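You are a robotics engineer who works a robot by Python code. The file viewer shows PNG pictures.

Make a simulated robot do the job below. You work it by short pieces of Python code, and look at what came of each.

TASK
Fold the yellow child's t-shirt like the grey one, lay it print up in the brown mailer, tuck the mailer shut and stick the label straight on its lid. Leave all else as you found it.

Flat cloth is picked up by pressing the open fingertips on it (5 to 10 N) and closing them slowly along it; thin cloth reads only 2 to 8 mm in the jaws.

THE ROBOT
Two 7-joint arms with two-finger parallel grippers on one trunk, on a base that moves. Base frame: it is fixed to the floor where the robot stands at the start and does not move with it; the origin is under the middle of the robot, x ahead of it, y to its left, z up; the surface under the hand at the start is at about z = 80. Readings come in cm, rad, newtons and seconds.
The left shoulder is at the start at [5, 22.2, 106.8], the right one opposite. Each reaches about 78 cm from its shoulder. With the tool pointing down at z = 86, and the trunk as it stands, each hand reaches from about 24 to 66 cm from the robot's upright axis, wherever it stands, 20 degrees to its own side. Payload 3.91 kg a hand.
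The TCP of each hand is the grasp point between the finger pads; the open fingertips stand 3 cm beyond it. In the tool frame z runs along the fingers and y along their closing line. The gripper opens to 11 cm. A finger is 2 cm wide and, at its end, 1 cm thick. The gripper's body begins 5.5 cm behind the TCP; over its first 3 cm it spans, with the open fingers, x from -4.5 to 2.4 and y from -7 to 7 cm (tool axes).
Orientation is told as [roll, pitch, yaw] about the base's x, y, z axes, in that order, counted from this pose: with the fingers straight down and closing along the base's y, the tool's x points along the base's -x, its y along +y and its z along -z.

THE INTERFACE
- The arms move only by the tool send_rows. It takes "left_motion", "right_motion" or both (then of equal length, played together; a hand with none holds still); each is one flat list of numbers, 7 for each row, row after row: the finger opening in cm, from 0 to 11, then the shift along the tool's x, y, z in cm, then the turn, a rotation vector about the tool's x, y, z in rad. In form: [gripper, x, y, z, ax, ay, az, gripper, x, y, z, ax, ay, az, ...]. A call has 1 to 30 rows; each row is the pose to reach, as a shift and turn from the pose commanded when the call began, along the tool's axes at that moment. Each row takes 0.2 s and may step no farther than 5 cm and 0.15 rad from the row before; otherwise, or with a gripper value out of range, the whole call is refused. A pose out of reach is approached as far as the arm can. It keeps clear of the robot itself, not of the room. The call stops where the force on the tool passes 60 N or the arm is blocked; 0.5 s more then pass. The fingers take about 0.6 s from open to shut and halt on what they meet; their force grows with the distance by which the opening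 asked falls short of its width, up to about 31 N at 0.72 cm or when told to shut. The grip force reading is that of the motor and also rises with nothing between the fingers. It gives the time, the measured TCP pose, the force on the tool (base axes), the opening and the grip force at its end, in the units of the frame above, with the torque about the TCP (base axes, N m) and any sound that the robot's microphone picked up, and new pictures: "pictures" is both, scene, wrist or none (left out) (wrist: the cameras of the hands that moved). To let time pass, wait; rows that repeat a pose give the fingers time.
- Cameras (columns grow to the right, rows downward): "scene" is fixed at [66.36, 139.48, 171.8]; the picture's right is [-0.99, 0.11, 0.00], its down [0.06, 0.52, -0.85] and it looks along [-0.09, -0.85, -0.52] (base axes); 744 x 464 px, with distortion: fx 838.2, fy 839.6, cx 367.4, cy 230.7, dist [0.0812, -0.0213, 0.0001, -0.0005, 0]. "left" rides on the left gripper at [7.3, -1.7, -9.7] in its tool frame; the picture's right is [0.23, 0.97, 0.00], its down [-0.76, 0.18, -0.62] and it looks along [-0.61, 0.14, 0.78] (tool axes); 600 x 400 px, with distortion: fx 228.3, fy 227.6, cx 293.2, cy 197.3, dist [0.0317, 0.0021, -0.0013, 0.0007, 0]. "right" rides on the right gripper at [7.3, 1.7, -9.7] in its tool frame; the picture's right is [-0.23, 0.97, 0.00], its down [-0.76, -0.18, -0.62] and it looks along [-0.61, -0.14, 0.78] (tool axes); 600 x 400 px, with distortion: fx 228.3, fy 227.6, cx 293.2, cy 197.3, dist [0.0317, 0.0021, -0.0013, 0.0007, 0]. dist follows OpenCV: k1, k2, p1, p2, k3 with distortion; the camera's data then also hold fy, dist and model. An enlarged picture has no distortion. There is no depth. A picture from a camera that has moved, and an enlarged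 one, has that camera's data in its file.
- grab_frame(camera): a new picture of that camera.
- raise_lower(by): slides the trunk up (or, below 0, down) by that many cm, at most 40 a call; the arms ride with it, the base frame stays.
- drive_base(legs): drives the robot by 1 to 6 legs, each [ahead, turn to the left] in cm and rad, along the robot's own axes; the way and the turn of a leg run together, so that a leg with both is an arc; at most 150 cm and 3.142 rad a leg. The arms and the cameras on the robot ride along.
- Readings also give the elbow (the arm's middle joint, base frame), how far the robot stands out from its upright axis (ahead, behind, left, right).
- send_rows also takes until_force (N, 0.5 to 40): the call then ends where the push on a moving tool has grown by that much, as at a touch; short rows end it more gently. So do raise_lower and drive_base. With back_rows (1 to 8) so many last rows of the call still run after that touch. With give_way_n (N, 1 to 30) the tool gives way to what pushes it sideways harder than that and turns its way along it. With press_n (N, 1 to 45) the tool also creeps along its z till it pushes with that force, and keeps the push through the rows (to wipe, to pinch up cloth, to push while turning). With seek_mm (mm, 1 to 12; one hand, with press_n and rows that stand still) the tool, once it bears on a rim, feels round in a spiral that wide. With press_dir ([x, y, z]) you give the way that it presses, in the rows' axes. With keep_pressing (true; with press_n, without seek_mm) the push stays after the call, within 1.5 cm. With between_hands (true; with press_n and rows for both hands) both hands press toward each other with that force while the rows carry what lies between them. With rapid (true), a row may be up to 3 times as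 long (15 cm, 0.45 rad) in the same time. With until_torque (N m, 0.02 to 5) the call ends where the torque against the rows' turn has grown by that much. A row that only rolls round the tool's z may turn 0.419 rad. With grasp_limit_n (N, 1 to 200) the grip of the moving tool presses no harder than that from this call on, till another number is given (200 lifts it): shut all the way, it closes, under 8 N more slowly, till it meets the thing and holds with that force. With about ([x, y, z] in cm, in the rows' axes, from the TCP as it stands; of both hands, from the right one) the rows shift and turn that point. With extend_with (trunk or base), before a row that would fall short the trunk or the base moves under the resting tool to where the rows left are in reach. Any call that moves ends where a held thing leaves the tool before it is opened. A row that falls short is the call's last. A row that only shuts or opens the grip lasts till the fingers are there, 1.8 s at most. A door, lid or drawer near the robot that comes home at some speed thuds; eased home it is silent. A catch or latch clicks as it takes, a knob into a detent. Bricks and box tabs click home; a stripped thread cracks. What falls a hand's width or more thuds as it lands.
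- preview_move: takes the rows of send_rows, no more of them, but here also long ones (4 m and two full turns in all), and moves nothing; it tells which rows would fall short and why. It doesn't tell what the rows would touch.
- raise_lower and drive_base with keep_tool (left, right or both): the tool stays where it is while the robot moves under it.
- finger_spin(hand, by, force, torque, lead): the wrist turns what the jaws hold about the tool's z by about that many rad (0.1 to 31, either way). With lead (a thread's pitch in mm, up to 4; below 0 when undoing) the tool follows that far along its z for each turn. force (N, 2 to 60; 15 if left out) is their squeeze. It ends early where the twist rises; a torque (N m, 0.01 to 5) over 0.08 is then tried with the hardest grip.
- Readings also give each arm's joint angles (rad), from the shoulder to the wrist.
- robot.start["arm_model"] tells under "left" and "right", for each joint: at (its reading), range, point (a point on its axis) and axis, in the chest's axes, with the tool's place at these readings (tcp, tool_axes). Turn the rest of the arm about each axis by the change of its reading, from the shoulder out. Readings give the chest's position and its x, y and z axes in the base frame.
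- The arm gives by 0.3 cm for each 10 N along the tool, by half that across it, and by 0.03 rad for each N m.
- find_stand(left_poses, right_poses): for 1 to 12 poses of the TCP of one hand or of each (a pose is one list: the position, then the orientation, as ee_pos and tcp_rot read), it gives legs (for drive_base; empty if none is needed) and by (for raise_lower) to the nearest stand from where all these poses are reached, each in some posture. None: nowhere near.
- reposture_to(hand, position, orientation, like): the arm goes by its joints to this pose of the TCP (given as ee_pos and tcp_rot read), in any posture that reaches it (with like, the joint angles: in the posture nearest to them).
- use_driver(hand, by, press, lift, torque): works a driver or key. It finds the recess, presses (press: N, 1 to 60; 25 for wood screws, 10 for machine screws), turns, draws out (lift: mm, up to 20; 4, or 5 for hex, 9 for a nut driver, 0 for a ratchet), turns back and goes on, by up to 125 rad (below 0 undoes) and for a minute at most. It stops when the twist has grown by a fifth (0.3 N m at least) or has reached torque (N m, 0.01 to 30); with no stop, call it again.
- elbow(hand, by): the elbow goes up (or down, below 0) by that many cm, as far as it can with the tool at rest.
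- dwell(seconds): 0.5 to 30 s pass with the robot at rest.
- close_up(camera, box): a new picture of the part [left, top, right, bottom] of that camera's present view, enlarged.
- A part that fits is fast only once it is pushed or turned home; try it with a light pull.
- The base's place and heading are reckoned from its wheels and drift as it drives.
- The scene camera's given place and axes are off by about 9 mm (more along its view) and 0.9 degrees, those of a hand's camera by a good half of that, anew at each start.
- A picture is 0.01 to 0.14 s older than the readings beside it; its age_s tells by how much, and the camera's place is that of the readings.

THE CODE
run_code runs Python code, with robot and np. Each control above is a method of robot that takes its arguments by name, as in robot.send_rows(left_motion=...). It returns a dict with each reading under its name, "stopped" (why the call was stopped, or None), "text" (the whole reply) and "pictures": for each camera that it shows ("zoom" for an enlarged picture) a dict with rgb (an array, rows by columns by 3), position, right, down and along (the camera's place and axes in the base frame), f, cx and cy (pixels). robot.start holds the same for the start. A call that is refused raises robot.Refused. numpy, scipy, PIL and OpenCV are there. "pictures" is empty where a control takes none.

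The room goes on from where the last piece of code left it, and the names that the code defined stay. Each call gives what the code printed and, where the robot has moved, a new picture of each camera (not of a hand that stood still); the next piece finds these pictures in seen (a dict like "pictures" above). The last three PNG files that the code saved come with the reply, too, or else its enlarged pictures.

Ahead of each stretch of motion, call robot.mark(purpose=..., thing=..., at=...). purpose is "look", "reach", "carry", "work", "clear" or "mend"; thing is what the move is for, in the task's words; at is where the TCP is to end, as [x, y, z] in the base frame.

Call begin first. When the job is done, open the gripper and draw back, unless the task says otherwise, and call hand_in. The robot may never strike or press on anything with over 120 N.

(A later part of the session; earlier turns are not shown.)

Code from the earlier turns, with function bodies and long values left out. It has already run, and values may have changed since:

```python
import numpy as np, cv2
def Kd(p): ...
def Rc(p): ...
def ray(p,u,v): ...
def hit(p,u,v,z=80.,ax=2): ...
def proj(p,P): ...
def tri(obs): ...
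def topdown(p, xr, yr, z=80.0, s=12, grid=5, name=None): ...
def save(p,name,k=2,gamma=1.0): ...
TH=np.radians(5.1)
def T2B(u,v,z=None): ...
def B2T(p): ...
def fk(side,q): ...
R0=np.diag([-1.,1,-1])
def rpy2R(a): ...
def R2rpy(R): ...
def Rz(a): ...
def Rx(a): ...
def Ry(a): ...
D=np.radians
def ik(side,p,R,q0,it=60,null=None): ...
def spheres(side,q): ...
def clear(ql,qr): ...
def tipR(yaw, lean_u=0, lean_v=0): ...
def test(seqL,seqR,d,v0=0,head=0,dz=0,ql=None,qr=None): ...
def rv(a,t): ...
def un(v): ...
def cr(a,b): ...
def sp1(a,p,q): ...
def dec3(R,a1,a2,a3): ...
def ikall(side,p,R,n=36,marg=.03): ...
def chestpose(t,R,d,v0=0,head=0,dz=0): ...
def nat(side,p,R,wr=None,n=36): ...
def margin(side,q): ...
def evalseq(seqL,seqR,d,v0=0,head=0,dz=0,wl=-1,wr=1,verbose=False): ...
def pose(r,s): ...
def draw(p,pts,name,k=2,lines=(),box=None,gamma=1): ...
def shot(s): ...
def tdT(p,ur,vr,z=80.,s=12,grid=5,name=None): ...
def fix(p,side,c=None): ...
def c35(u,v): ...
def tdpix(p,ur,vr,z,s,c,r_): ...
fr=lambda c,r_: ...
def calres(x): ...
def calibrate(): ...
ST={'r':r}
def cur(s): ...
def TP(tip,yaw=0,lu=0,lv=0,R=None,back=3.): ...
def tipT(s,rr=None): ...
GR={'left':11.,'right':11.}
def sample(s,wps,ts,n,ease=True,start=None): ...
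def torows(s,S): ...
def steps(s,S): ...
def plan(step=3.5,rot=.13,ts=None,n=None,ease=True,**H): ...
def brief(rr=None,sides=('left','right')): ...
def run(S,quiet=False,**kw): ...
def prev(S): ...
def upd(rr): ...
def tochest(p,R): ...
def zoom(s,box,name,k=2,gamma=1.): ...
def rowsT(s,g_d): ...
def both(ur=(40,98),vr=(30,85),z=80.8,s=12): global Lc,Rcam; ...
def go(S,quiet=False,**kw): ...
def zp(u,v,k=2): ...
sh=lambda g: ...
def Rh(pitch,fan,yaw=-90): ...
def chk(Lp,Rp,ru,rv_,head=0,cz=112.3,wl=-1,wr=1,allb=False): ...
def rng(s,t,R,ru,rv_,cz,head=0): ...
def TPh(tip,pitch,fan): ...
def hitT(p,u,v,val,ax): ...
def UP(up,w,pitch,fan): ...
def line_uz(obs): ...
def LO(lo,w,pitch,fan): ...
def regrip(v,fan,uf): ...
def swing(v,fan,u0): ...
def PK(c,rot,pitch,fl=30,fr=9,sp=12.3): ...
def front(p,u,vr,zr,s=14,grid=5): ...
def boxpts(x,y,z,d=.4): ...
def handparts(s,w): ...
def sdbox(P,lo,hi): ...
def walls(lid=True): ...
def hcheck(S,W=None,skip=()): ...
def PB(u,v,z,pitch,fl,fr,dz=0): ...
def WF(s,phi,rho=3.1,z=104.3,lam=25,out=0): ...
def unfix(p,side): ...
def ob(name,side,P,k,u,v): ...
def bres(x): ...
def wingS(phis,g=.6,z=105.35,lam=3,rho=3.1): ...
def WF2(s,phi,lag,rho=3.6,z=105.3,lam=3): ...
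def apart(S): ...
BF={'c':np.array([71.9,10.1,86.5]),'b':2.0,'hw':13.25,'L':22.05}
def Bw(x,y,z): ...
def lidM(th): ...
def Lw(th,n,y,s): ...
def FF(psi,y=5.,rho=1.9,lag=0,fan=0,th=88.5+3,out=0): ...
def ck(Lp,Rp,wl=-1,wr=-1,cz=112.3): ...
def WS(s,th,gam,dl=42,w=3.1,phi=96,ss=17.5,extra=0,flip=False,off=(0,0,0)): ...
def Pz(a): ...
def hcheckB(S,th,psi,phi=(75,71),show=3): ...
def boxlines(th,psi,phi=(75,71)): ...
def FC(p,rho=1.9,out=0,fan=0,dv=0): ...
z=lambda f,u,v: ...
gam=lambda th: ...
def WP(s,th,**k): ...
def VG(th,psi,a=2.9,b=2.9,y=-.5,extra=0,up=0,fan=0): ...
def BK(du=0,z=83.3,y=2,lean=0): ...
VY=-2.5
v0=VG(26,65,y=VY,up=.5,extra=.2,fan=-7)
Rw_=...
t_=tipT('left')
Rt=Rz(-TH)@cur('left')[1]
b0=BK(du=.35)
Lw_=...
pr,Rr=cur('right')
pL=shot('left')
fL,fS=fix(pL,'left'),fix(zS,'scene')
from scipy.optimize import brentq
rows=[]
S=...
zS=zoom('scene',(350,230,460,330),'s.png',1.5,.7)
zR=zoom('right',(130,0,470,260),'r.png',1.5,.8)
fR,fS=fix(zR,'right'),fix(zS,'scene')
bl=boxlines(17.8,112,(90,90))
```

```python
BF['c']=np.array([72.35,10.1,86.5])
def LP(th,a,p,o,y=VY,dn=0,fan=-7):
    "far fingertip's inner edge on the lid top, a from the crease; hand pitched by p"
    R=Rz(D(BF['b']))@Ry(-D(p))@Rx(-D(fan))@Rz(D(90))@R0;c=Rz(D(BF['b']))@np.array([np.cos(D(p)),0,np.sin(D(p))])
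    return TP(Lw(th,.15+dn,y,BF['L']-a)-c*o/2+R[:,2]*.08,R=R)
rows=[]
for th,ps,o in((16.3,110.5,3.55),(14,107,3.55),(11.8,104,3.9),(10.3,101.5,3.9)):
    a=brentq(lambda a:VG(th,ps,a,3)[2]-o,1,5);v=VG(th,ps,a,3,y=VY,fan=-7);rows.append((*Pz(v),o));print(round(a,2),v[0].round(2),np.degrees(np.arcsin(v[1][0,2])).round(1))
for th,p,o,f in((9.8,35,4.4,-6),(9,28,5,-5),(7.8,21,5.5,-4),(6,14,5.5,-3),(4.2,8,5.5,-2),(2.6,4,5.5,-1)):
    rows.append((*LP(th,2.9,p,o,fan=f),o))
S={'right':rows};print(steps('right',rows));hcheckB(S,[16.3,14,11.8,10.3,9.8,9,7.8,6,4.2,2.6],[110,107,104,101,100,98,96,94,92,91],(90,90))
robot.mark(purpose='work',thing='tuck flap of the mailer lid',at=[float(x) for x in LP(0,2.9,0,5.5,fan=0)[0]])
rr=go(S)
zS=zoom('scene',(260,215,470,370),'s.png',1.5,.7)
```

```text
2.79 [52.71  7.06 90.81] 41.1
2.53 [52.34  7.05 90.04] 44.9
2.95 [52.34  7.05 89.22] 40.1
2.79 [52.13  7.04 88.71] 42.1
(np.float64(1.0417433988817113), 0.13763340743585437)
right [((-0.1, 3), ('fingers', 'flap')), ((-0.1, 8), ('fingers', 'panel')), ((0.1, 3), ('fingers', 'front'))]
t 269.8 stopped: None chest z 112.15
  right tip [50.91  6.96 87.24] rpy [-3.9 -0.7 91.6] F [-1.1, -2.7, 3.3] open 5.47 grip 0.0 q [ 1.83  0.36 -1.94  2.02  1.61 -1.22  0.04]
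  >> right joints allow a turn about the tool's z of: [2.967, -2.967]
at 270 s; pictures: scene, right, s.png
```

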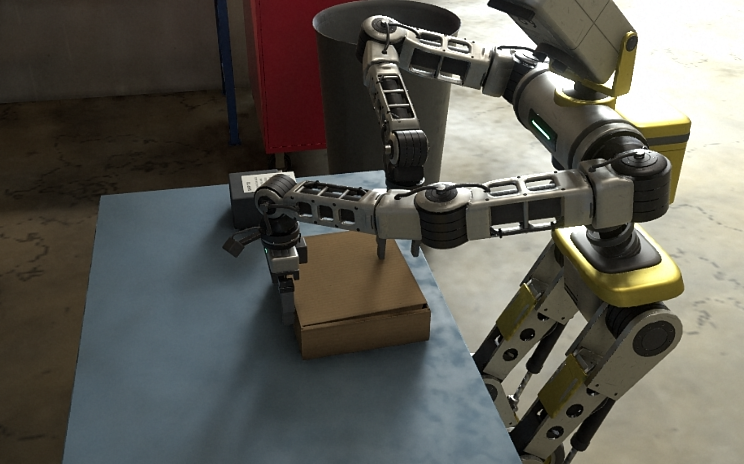

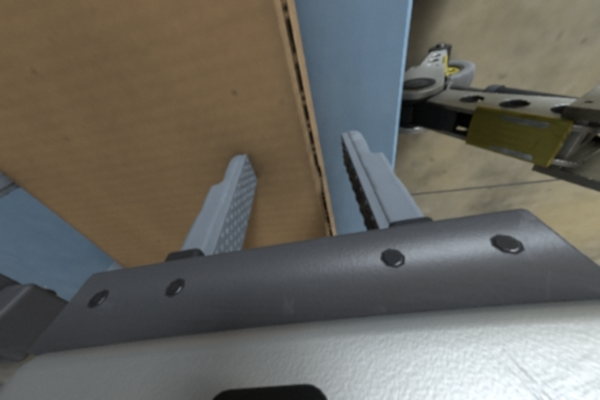

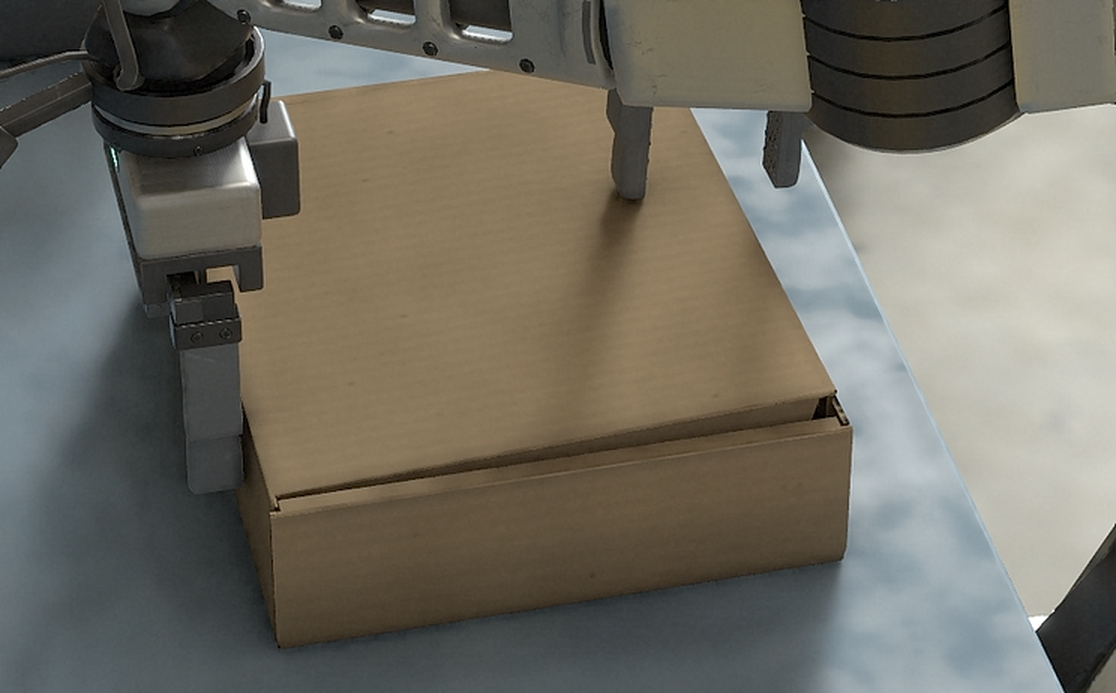

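```python
rr=upd(robot.send_rows(right_motion=rowsT('right',[(5.5,(0,0,-d)) for d in(.3,.55,.75,.95,1.1,1.25)]),until_force=7))
zS=zoom('scene',(260,215,470,370),'s.png',1.5,.7);zR=zoom('right',(200,0,400,240),'r.png',1.5,.8)
```

```text
t 271.2 stopped: None chest z 112.16
  left tip [73.18 12.13 83.32] rpy [   0.4    0.1 -178.2] F [1.4, -0.1, -0.6] open 11.01 grip 0.1 q [ 1.43 -0.08 -1.52  0.59  1.44 -1.48 -2.45]
  right tip [50.89  6.95 86.12] rpy [-4.3 -0.6 91.7] F [-0.1, -1.2, 7.0] open 5.5 grip 0.1 q [ 1.81  0.36 -1.95  2.02  1.57 -1.2   0.05]
  >> right joints allow a turn about the tool's z of: [2.967, -2.967]
at 271 s; pictures: scene, right, s.png, r.png
```

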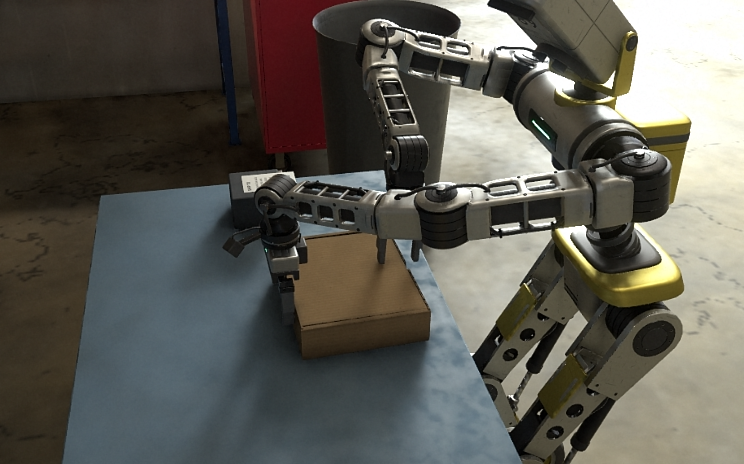

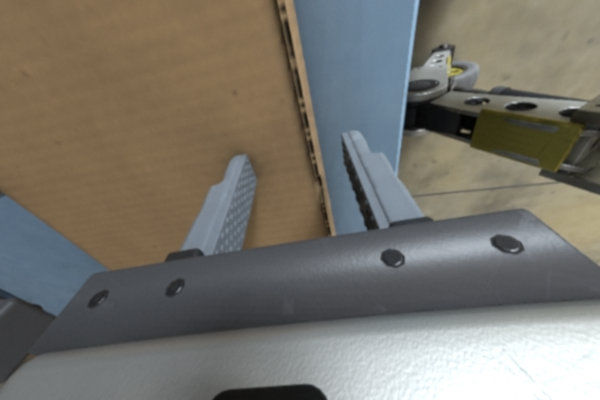

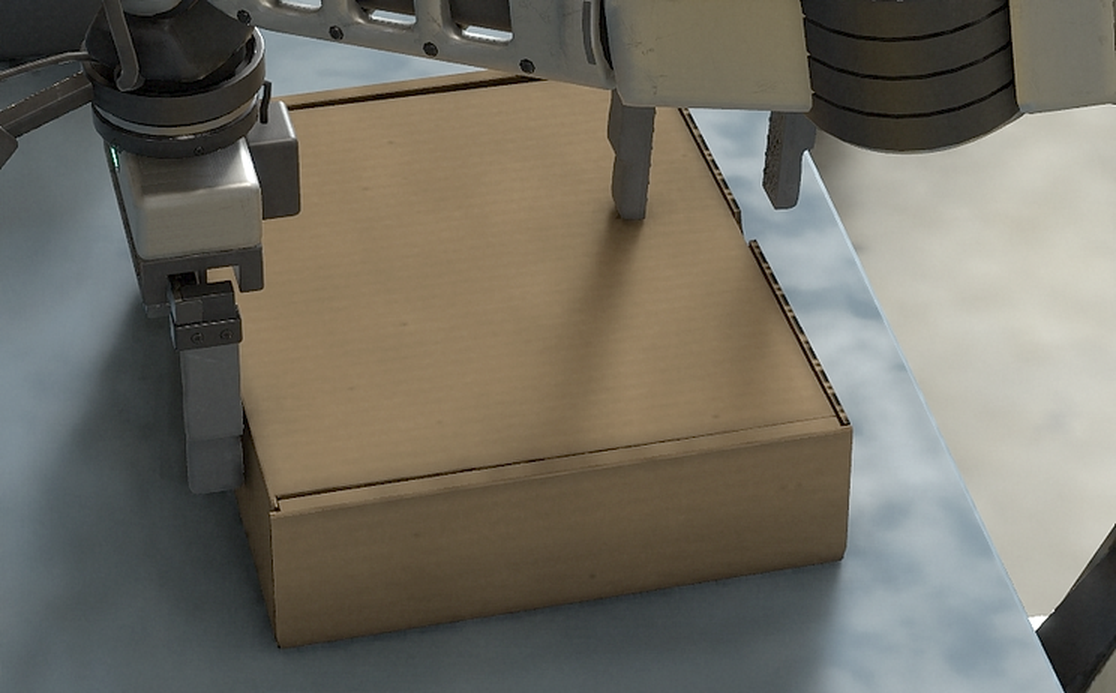

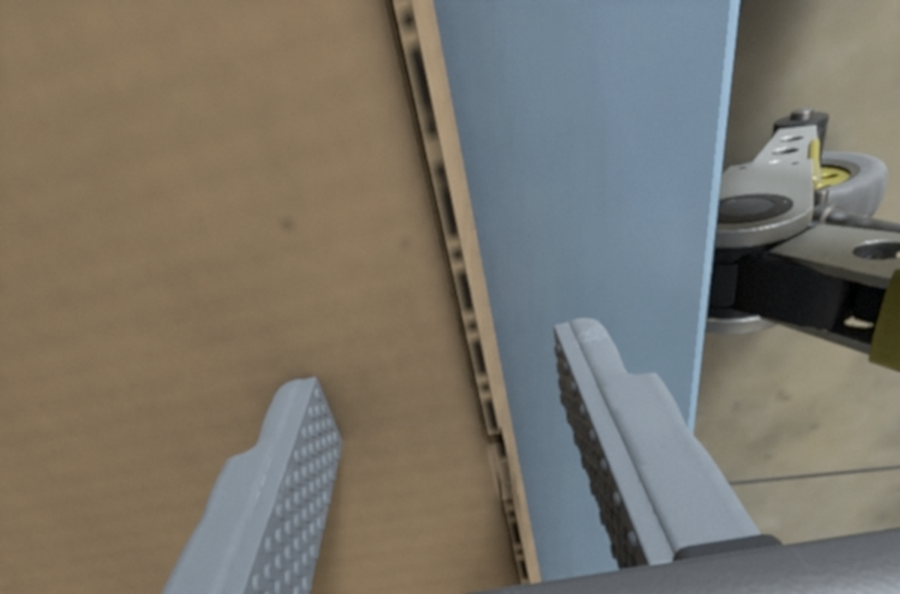

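```python
robot.mark(purpose='clear',thing='mailer lid',at=[float(x) for x in TP((50.5,5.5,90),92,-8,0)[0]])
S=plan(right=[(TP((50.85,6.9,87.6),92,-4,-1),5.2),(TP((50.5,5,90.5),92,-10,-3),4.4)],ts=[.45,1],n=4)
rr=go(S)
zS=zoom('scene',(260,215,470,370),'s.png',1.5,.7);zD=zoom('scene',(222,160,312,235),'d.png',1.5,.8)
def RH(pitch,fan=0): return Rz(D(fan))@Ry(-D(pitch))@Rz(D(90))@R0
hov=(np.array([67,10,92.]),tipR(180,0,0))
for fan in(0,15,30):
    print('fan',fan);ck(hov,(np.array([67.4,-26.4,87.95]),RH(87,fan)),None,None);ck(hov,(np.array([57.4,10,88]),RH(81,fan+1.6)),None,None)
```

```text
t 272.3 stopped: None chest z 112.1
  right tip [50.44  4.97 90.29] rpy [-10.   -3.   92.3] F [-1.3, 0.1, -0.3] open 4.42 grip 0.1 q [ 1.91  0.48 -1.91  2.19  1.53 -1.22  0.1 ]
  >> right joints allow a turn about the tool's z of: [2.793, -2.967]
fan 0
   l n28 m0.48 q[ 1.7  0.1 -1.7  1.1  1.7 -1.5 -2.1] el[35. 23.  3.] wr[52. -1.  2.] | r n6 m0.59 q[ 1.   1.3 -1.8  1.9 -1.  -0.9  0.8] el[ 12. -51.  -5.] wr[ 30. -37. -23.] clear 26.9
   l n28 m0.48 q[ 1.7  0.1 -1.7  1.1  1.7 -1.5 -2.1] el[35. 23.  3.] wr[52. -1.  2.] | r n16 m0.45 q[ 0.4  0.3 -1.3  2.1 -0.9 -1.5 -0.3] el[ 16. -29. -27.] wr[ 20.  -1. -21.] clear 8.7
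fan 15
   l n28 m0.48 q[ 1.7  0.1 -1.7  1.1  1.7 -1.5 -2.1] el[35. 23.  3.] wr[52. -1.  2.] | r n6 m0.73 q[ 0.5  1.4 -1.3  1.8 -1.5 -0.6  1.3] el[  9. -51.  -6.] wr[ 30. -43. -23.] clear 29.4
   l n28 m0.48 q[ 1.7  0.1 -1.7  1.1  1.7 -1.5 -2.1] el[35. 23.  3.] wr[52. -1.  2.] | r n20 m0.34 q[ 1.2  0.4 -2.1  2.2 -0.5 -1.7  0.3] el[ 31. -32. -12.] wr[ 21.  -7. -21.] clear 8.6
fan 30
   l n28 m0.48 q[ 1.7  0.1 -1.7  1.1  1.7 -1.5 -2.1] el[35. 23.  3.] wr[52. -1.  2.] | r n6 m0.94 q[ 0.7  1.4 -1.4  1.6  0.9  0.7 -1.2] el[ 10. -51.  -5.] wr[ 32. -48. -23.] clear 30.8
   l n28 m0.48 q[ 1.7  0.1 -1.7  1.1  1.7 -1.5 -2.1] el[35. 23.  3.] wr[52. -1.  2.] | r n19 m0.30 q[ 1.3  0.6 -2.2  2.2 -0.6 -1.3  0.4] el[ 30. -37.  -8.] wr[ 23. -12. -21.] clear 8.5
at 272 s; pictures: scene, right, s.png, d.png
```

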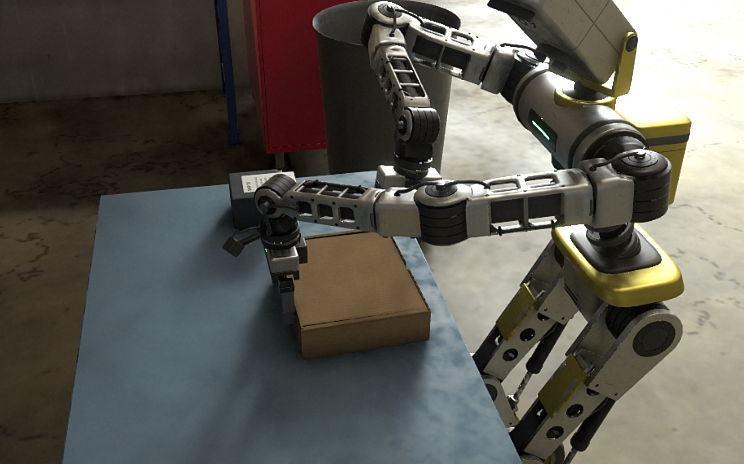

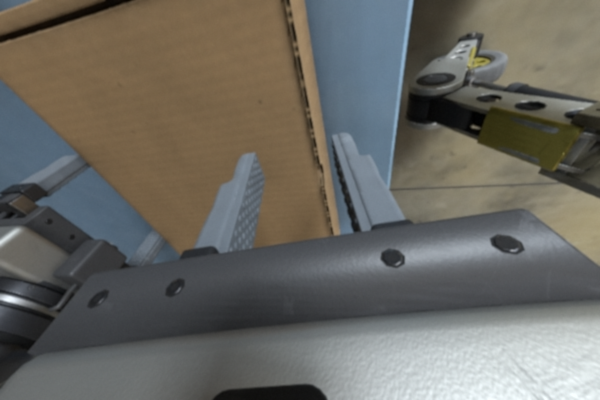

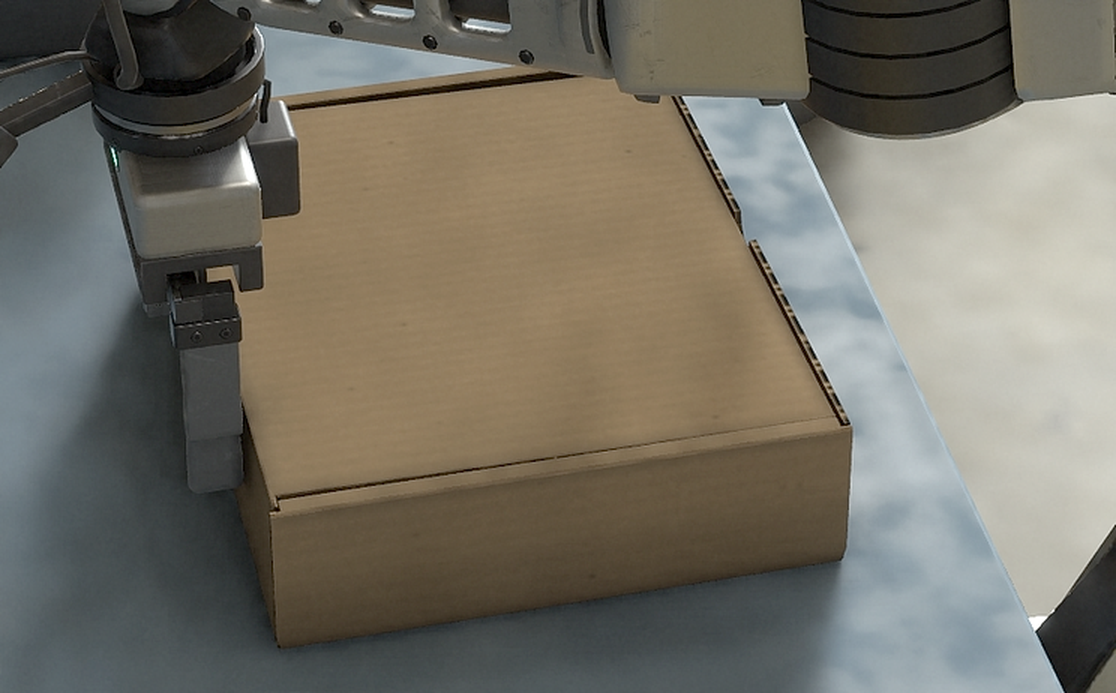

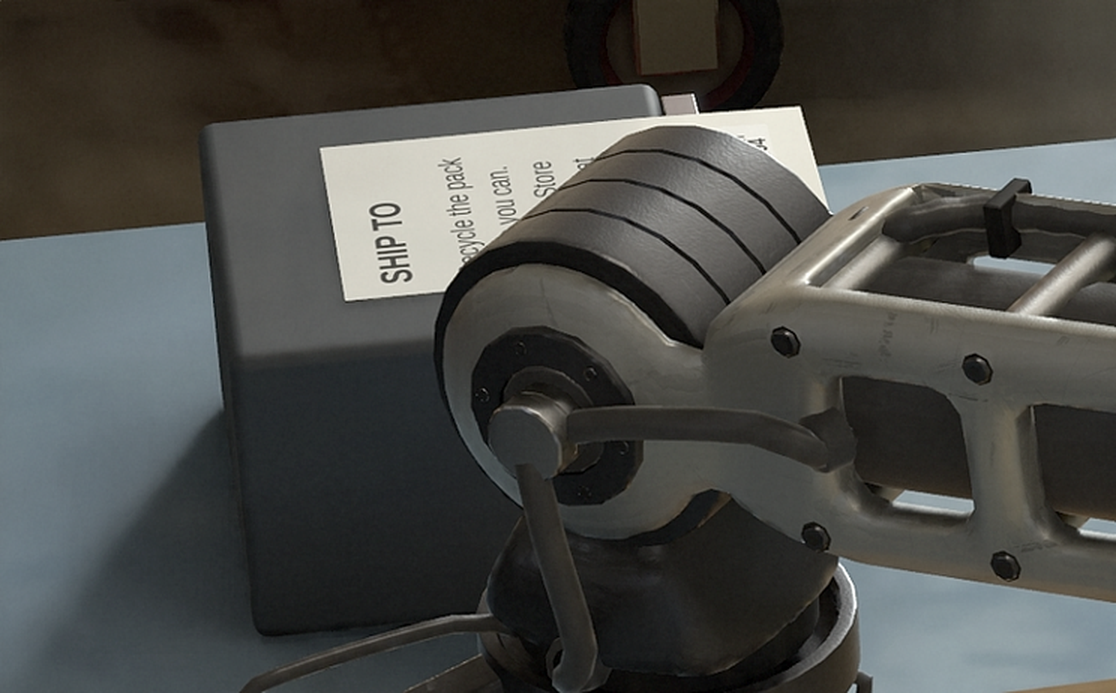

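```python
pS=fix(shot('scene'),'scene')
print('bin foot',hitT(pS,405,243,0,2).round(0),hitT(pS,434,225,0,2).round(0),'rim',[hitT(pS,390,38,z,2).round(0) for z in(80,90,100)])
FAN=15
def RL(pitch,yaw=0,fan=FAN): return Rz(D(yaw))@Ry(D(90-pitch))@Rz(D(fan))@Ry(-D(90))@Rz(D(90))@R0
print(RL(87).round(2))
pre=np.array([62.3,-27.7,88.2])
Rw_=[(TP((53.5,-8,95),R=Rz(D(6))@Ry(-D(38))@Rz(D(90))@R0),3.8),(TP((57.5,-24,92),R=RL(74)),3.2),(TP(pre,R=RL(87)),3)]
Lw_=[(TP((73.9,12.6,88),182,0,0),11),(TP((71,19,92.5),195,0,3),8),(TP((66.5,25,93),208,0,5),4.6)]
S=plan(left=Lw_,right=Rw_,ts=[.33,.72,1],rot=.13,step=3.6);hcheckB(S,0,90,(90,90));print(len(S['left']),min(apart(S)));g=prev(S)
```

```text
bin foot [  12. -138.    0.] [  -3. -150.    0.] rim [array([  18., -144.,   80.]), array([  25., -113.,   90.]), array([ 32., -81., 100.])]
[[ 0.26 -0.05  0.96]
 [-0.97  0.    0.26]
 [-0.01 -1.   -0.05]]
left [((-0.1, 0), ('fingers', 'back')), ((0.0, 0), ('fingers', 'panel'))]
right [((1.5, 18), ('body', 'table'))]
19 14.0
19 rows: right hand would fall short: row 6, 7, 8, 9, 10, 11, 12, 13, 14, 15, 16, 17, 18, 19 (row 6: joint 4 at its end (1 is at the shoulder); short by 1.1 cm and 0.035 rad; another posture of the arm reaches the last pose; with extend_with the robot looks for a place from which the rows are in reach)
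at 272 s; pictures: scene
```

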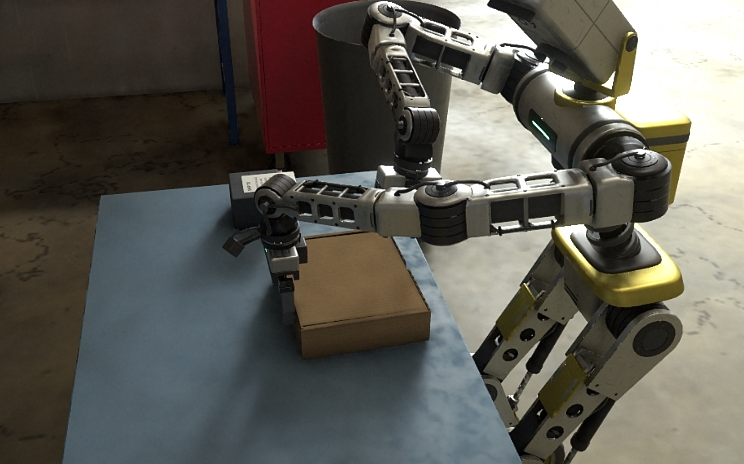

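```python
Rw_=[(TP((56.5,-9,92.5),R=Rz(D(5))@Ry(-D(24))@Rz(D(90))@R0),3.8),(TP((60,-22.5,90.8),R=Rz(D(13))@Ry(-D(60))@Rz(D(90))@R0),3.2),(TP(pre,R=RL(87)),3)]
Lw_=[(TP((74.1,12.5,87.6),182,-3,0),11),(TP((71,19,92.5),195,-2,3),8),(TP((66.5,25,93),208,0,5),4.6)]
S=plan(left=Lw_,right=Rw_,ts=[.32,.67,1],rot=.13,step=3.6);hcheckB(S,0,90,(90,90));print(len(S['left']),min(apart(S)));g=prev(S)
hcheck({'right':S['right']},{'block':((68.2,-32,80),(80,-21,88)),'label':((65.5,-30.2,87.9),(77,-22.6,88))})
```

```text
left [((-0.1, 0), ('fingers', 'back')), ((0.1, 0), ('fingers', 'panel'))]
right [((1.5, 20), ('body', 'table'))]
21 12.6
21 rows: every row is in reach
right []
at 272 s; pictures: scene
```

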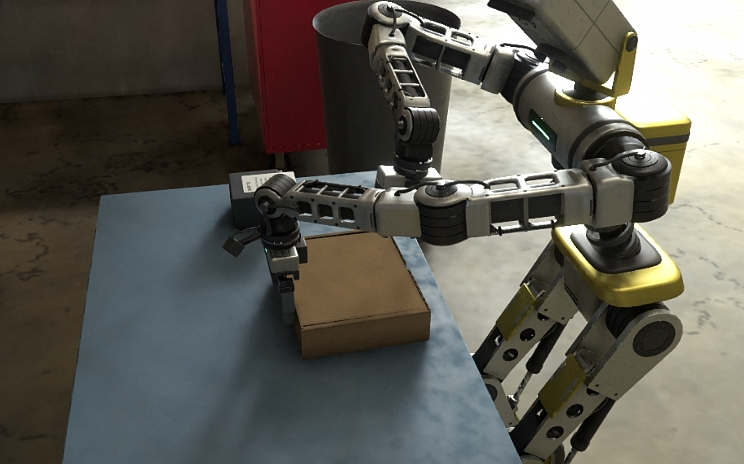

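```python
robot.mark(purpose='reach',thing='label',at=[float(x) for x in TP((67.3,-26.4,87.95),R=RL(88))[0]])
rr=go(S);print(B2T(rr['right_elbow']))
pS,pL,pR=shot('scene'),shot('left'),shot('right')
zD=zoom('scene',(235,155,345,235),'d.png',1.5,.8);zR=zoom('right',(200,40,400,240),'r.png',1.5,.8);save(pL,'l.png',2,.75)
```

```text
t 277.1 stopped: None chest z 112.21
  left tip [66.58 24.99 93.04] rpy [   4.4   -2.3 -152.3] F [2.0, 0.5, 0.5] open 4.61 grip 0.0 q [ 1.55  0.56 -1.45  1.42  1.6  -1.61 -1.81]
  right tip [ 62.44 -27.72  88.23] rpy [-86.8  -0.4 104.9] F [-1.2, -0.8, -2.0] open 3.2 grip 0.1 q [ 1.71  1.52 -2.58  1.9  -1.53 -0.8   1.31]
  >> left joints allow a turn about the tool's z of: [1.047, -4.712] | right joints allow a turn about the tool's z of: [1.571, -4.189]
[ 23.78020047 -41.77932582 110.9       ]
at 277 s; pictures: scene, right, left, d.png, r.png, l.png
```

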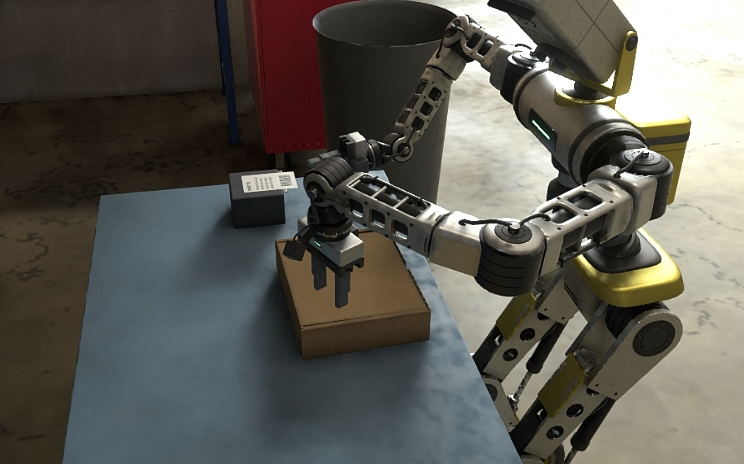

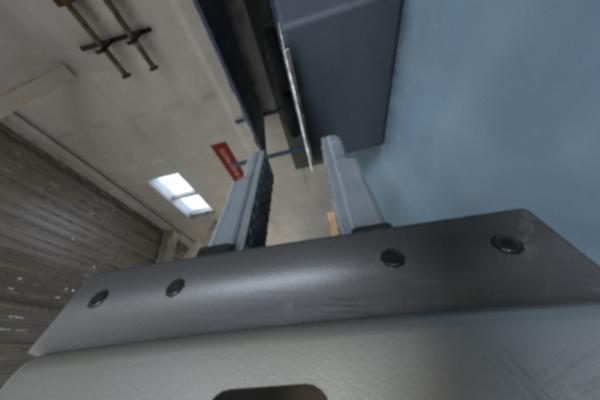

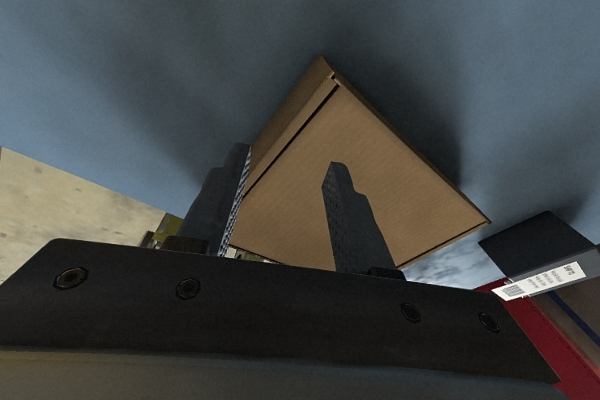

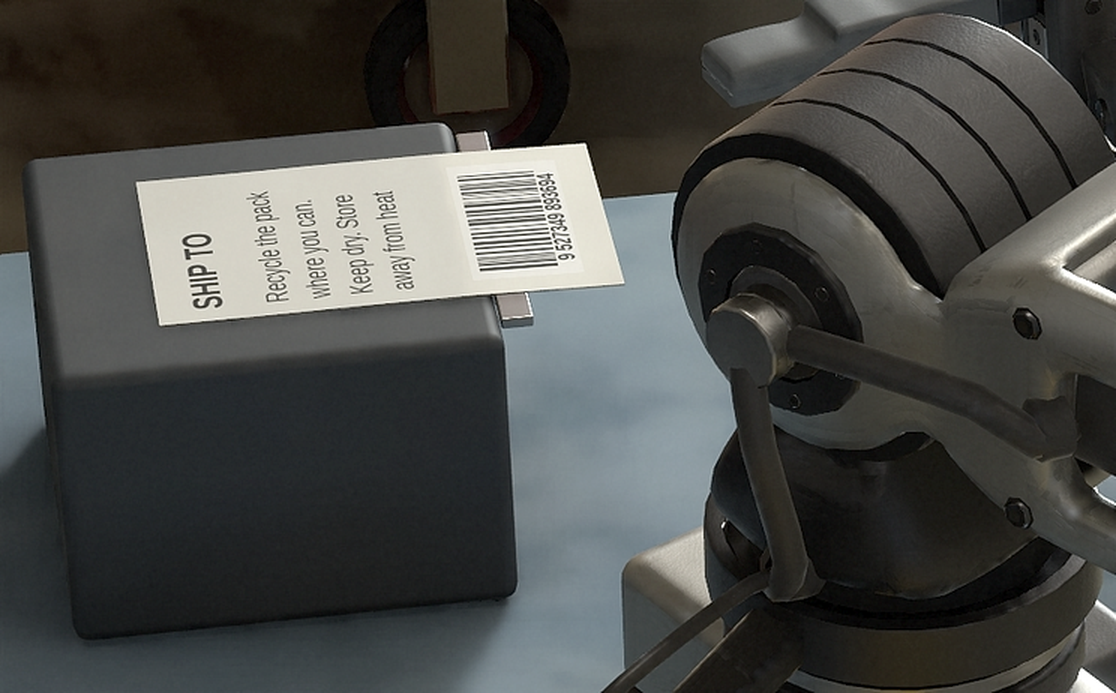

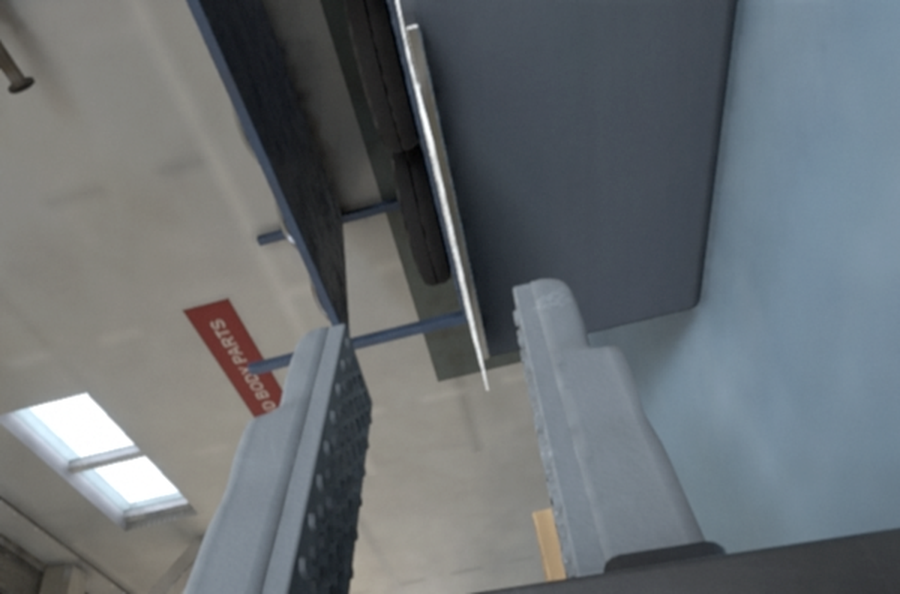

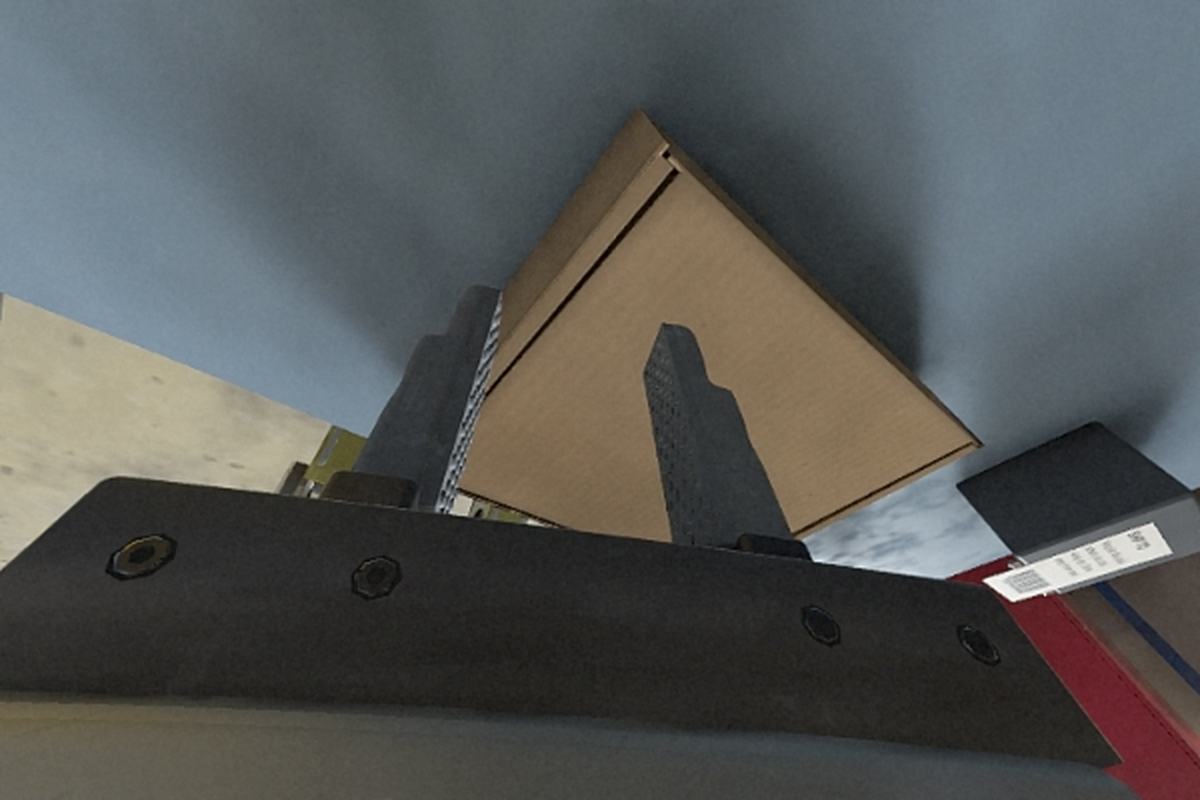

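```python
fD,fR,fL=fix(zD,'scene'),fix(zR,'right'),fix(pL,'left')
zR2=zoom('right',(270,30,330,110),'r.png',1.5,1.0);zR3=zoom('right',(280,120,340,185),'r2.png',1.5,1.0);zL2=zoom('left',(480,245,600,315),'l.png',1.5,.9)
X,e=tri([z(fD,625,284),z(fR,488,390)]);print('near-left',B2T(X).round(2),np.round(e,2))
print('by v',hitT(fR,*zp(488,390,1.5),-22.61,1).round(2),'by u',hitT(fR,*zp(488,390,1.5),65.6,0).round(2))
X,e=tri([z(fD,487,132),z(fR,414,27)]);print('bar right end',B2T(X).round(2),np.round(e,2))
X,e=tri([z(fD,534,318),z(fR,486,358)]);print('bar left end',B2T(X).round(2),np.round(e,2))
for nm,px in(('nr',(585,144)),('nl',(625,284)),('fl',(160,325)),('fr',(136,182))): print(nm,hitT(fD,*zp(*px,1.5),87.95,2).round(2))
print('cam',B2T(fR['position']).round(2))
```

```text
near-left [ 65.48 -22.93  87.57] [0.14 0.14]
by v [ 65.65 -22.61  87.47] by u [ 65.6  -22.66  87.47]
bar right end [ 67.88 -31.58  87.61] [0.28 0.28]
bar left end [ 67.84 -21.85  87.42] [0.15 0.15]
nr [ 65.6  -30.34  87.95]
nl [ 65.6  -22.47  87.95]
fl [ 76.83 -22.57  87.95]
fr [ 76.84 -30.45  87.95]
cam [ 52.13 -37.29  87.53]
at 277 s; pictures: r.png, r2.png, l.png
```

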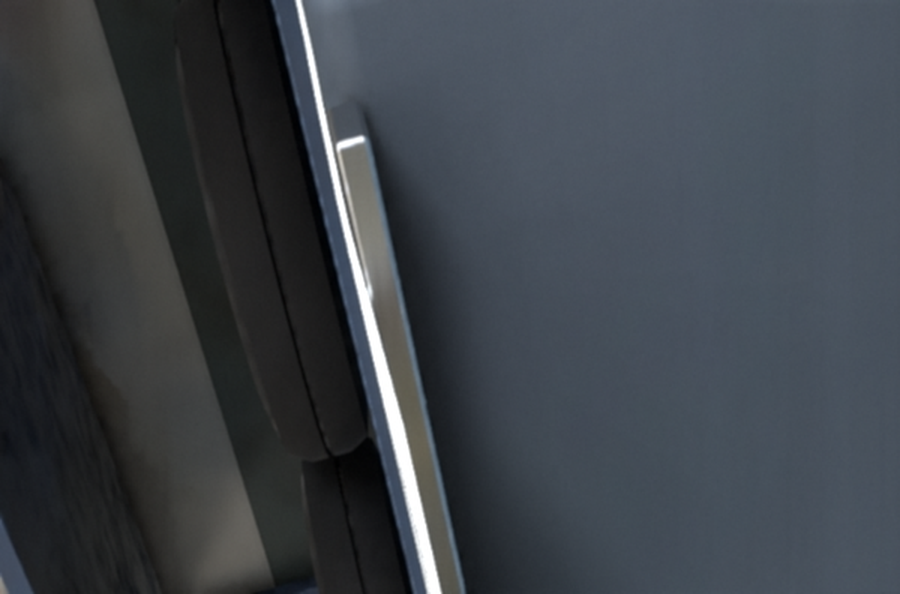

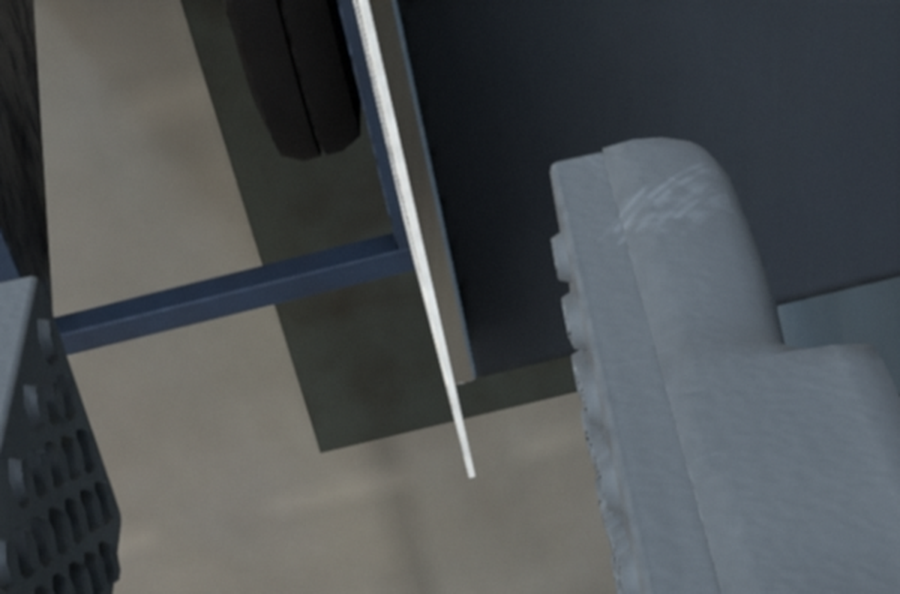

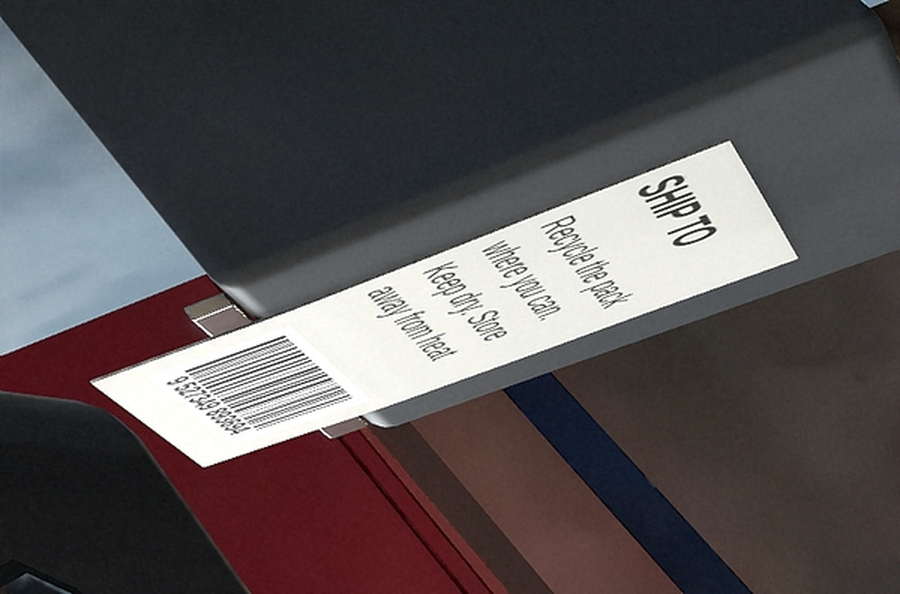

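```python
G=np.array([67.15,-26.6,87.62])
S=plan(right=[(TP(G-[1.9,.5,-.05],R=RL(88.5)),2.2),(TP(G,R=RL(89)),1.6)],ts=[.6,1],n=5)
hcheck(S,{'bar':((67.85,-32,87.2),(69,-21,87.6)),'block':((68.6,-32,80),(80,-21,87.6)),'label':((65.5,-30.2,87.55),(77,-22.6,87.65)),'table':((42.5,-38,77.8),(108,106,80.1))})
rr=go(S)
zD=zoom('scene',(235,155,345,235),'d.png',1.5,.8);zR=zoom('right',(240,90,350,230),'r.png',1.5,.9)
```

```text
right [((0.6, 4), ('fingers', 'bar')), ((0.7, 4), ('body', 'table')), ((0.7, 4), ('fingers', 'label')), ((1.2, 4), ('fingers', 'block'))]
t 278.8 stopped: None chest z 112.16
  right tip [ 67.13 -26.55  87.68] rpy [-89.4  -0.5 105.1] F [-1.3, -2.3, -1.5] open 1.5 grip 0.0 q [ 1.51  1.32 -2.4   1.76 -1.42 -0.9   1.32]
  >> right joints allow a turn about the tool's z of: [1.571, -4.189]
at 279 s; pictures: scene, right, d.png, r.png
```

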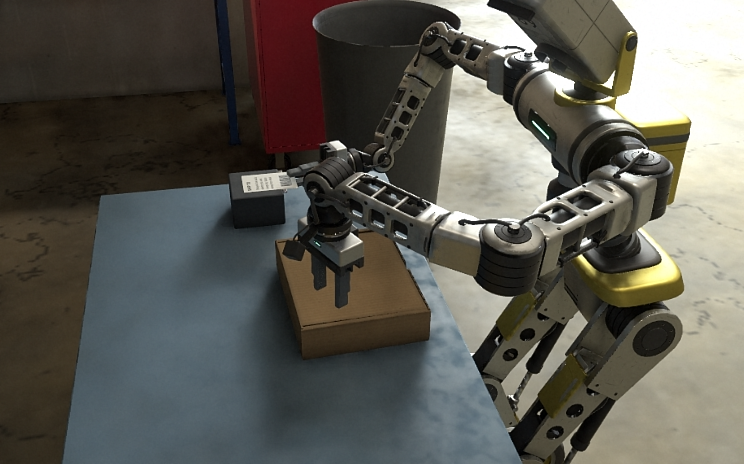

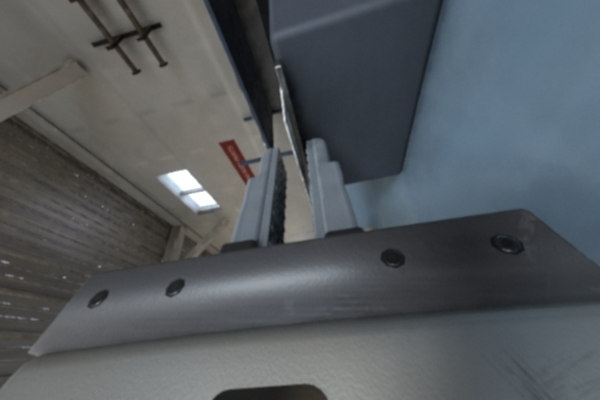

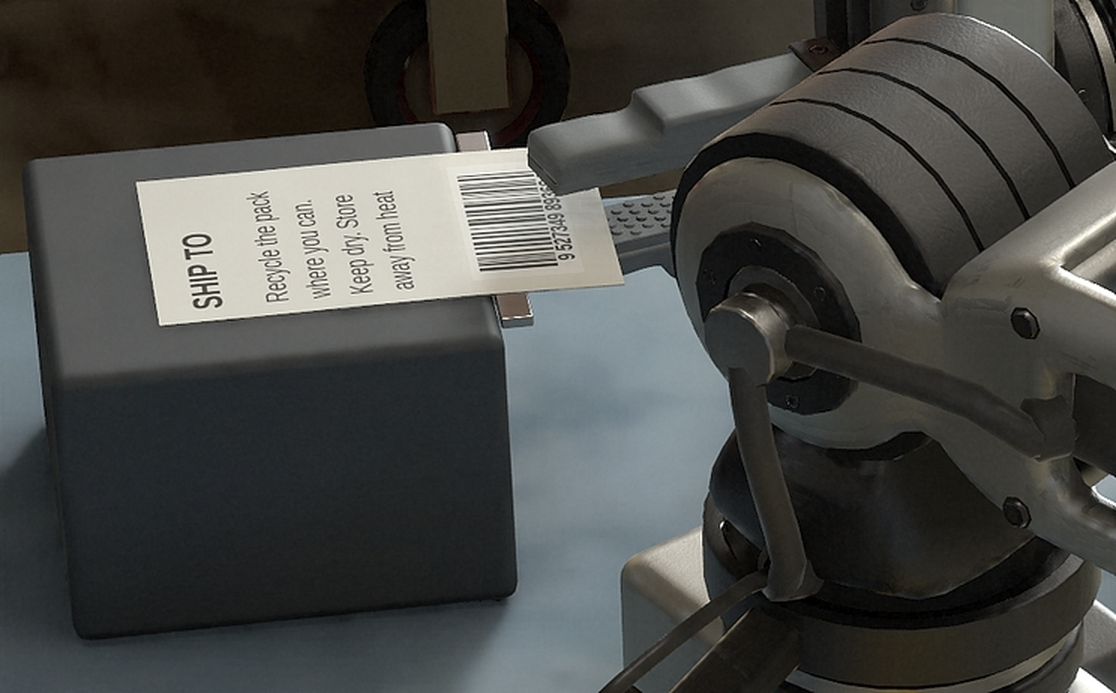

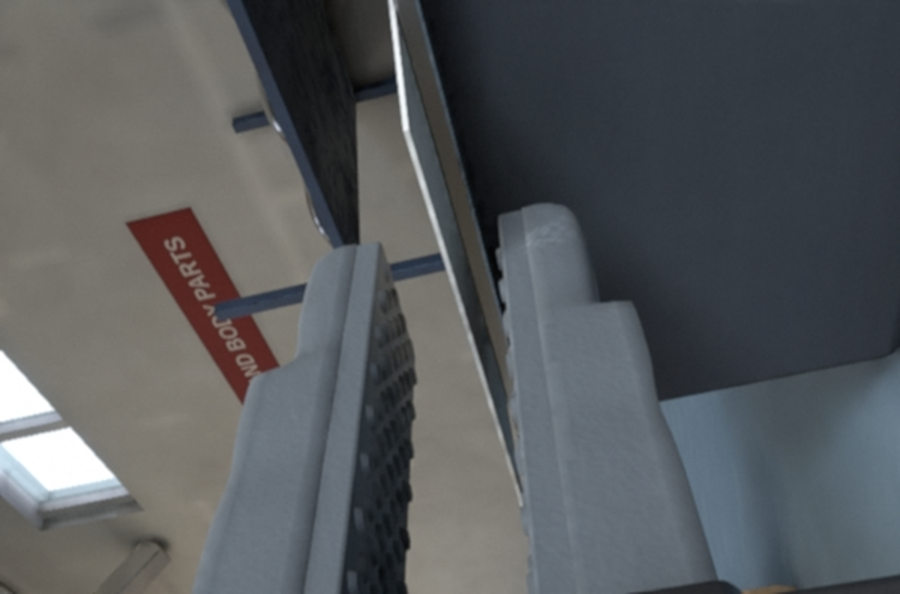

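```python
fR=fix(zR,'right');p,R=cur('right')
print('near-right',hitT(fR,*zp(406,132,1.5),65.55,0).round(2),'near-left',hitT(fR,*zp(520,500,1.5),65.55,0).round(2),'mid',hitT(fR,*zp(463,320,1.5),65.55,0).round(2))
for nm,px in(('upper',(381,245)),('lower',(498,216))):
    r=ray(fR,*zp(*px,1.5));o=np.array(fR['position']);ol=R.T@(o-p);rl=R.T@r;X=ol+rl*(1-ol[0])/rl[0];print(nm,X.round(2))
print(tipT('right'))
```

```text
near-right [ 65.55 -30.22  87.53] near-left [ 65.55 -23.15  87.48] mid [ 65.55 -27.38  87.53]
upper [ 1.   -0.81  2.58]
lower [1.   0.79 2.71]
[ 67.13141963 -26.54758609  87.67761296]
at 279 s; pictures: none, as the robot has not moved
```

```python
rr=upd(robot.send_rows(right_motion=rowsT('right',[(.9,(0,0,-.15)),(0,(0,0,-.15))]),grasp_limit_n=25))
ST['grip']=cur('right')
robot.mark(purpose='carry',thing='label',at=[float(x) for x in TP((57.3,10,88),R=RL(81,1.6))[0]])
rr=upd(robot.send_rows(right_motion=rowsT('right',[(0,(-.3,0,.1)),(0,(-.8,0,.35)),(0,(-1.5,0,.8)),(0,(-2.3,0,1.5))]),until_force=14))
zD=zoom('scene',(235,155,345,235),'d.png',1.5,.8);zR=zoom('right',(200,0,400,230),'r.png',1.5,.9)
```

```text
t 284.1 stopped: None chest z 112.1
  left tip [66.58 25.   93.04] rpy [   4.3   -2.3 -152.3] F [1.9, 0.6, 0.8] open 4.61 grip 0.0 q [ 1.56  0.56 -1.45  1.42  1.6  -1.61 -1.81]
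  right tip [ 67.13 -26.55  87.57] rpy [-89.5  -0.5 105.2] F [-1.6, -0.2, -0.8] open 0.06 grip 1.4 q [ 1.45  1.34 -2.33  1.76 -1.44 -0.88  1.32]
  >> right joints allow a turn about the tool's z of: [1.571, -4.189]
t 285.8 stopped: None chest z 112.16
  left tip [66.58 24.99 93.03] rpy [   4.3   -2.3 -152.3] F [2.0, 0.7, 0.5] open 4.61 grip 0.1 q [ 1.56  0.56 -1.45  1.42  1.6  -1.61 -1.81]
  right tip [ 64.85 -26.51  89.03] rpy [-89.4  -0.5 105.1] F [1.2, -1.8, -1.8] open 0.06 grip 1.4 q [ 1.39  1.45 -2.23  1.86 -1.48 -0.82  1.28]
  >> right joints allow a turn about the tool's z of: [1.571, -4.189]
at 286 s; pictures: scene, right, d.png, r.png
```

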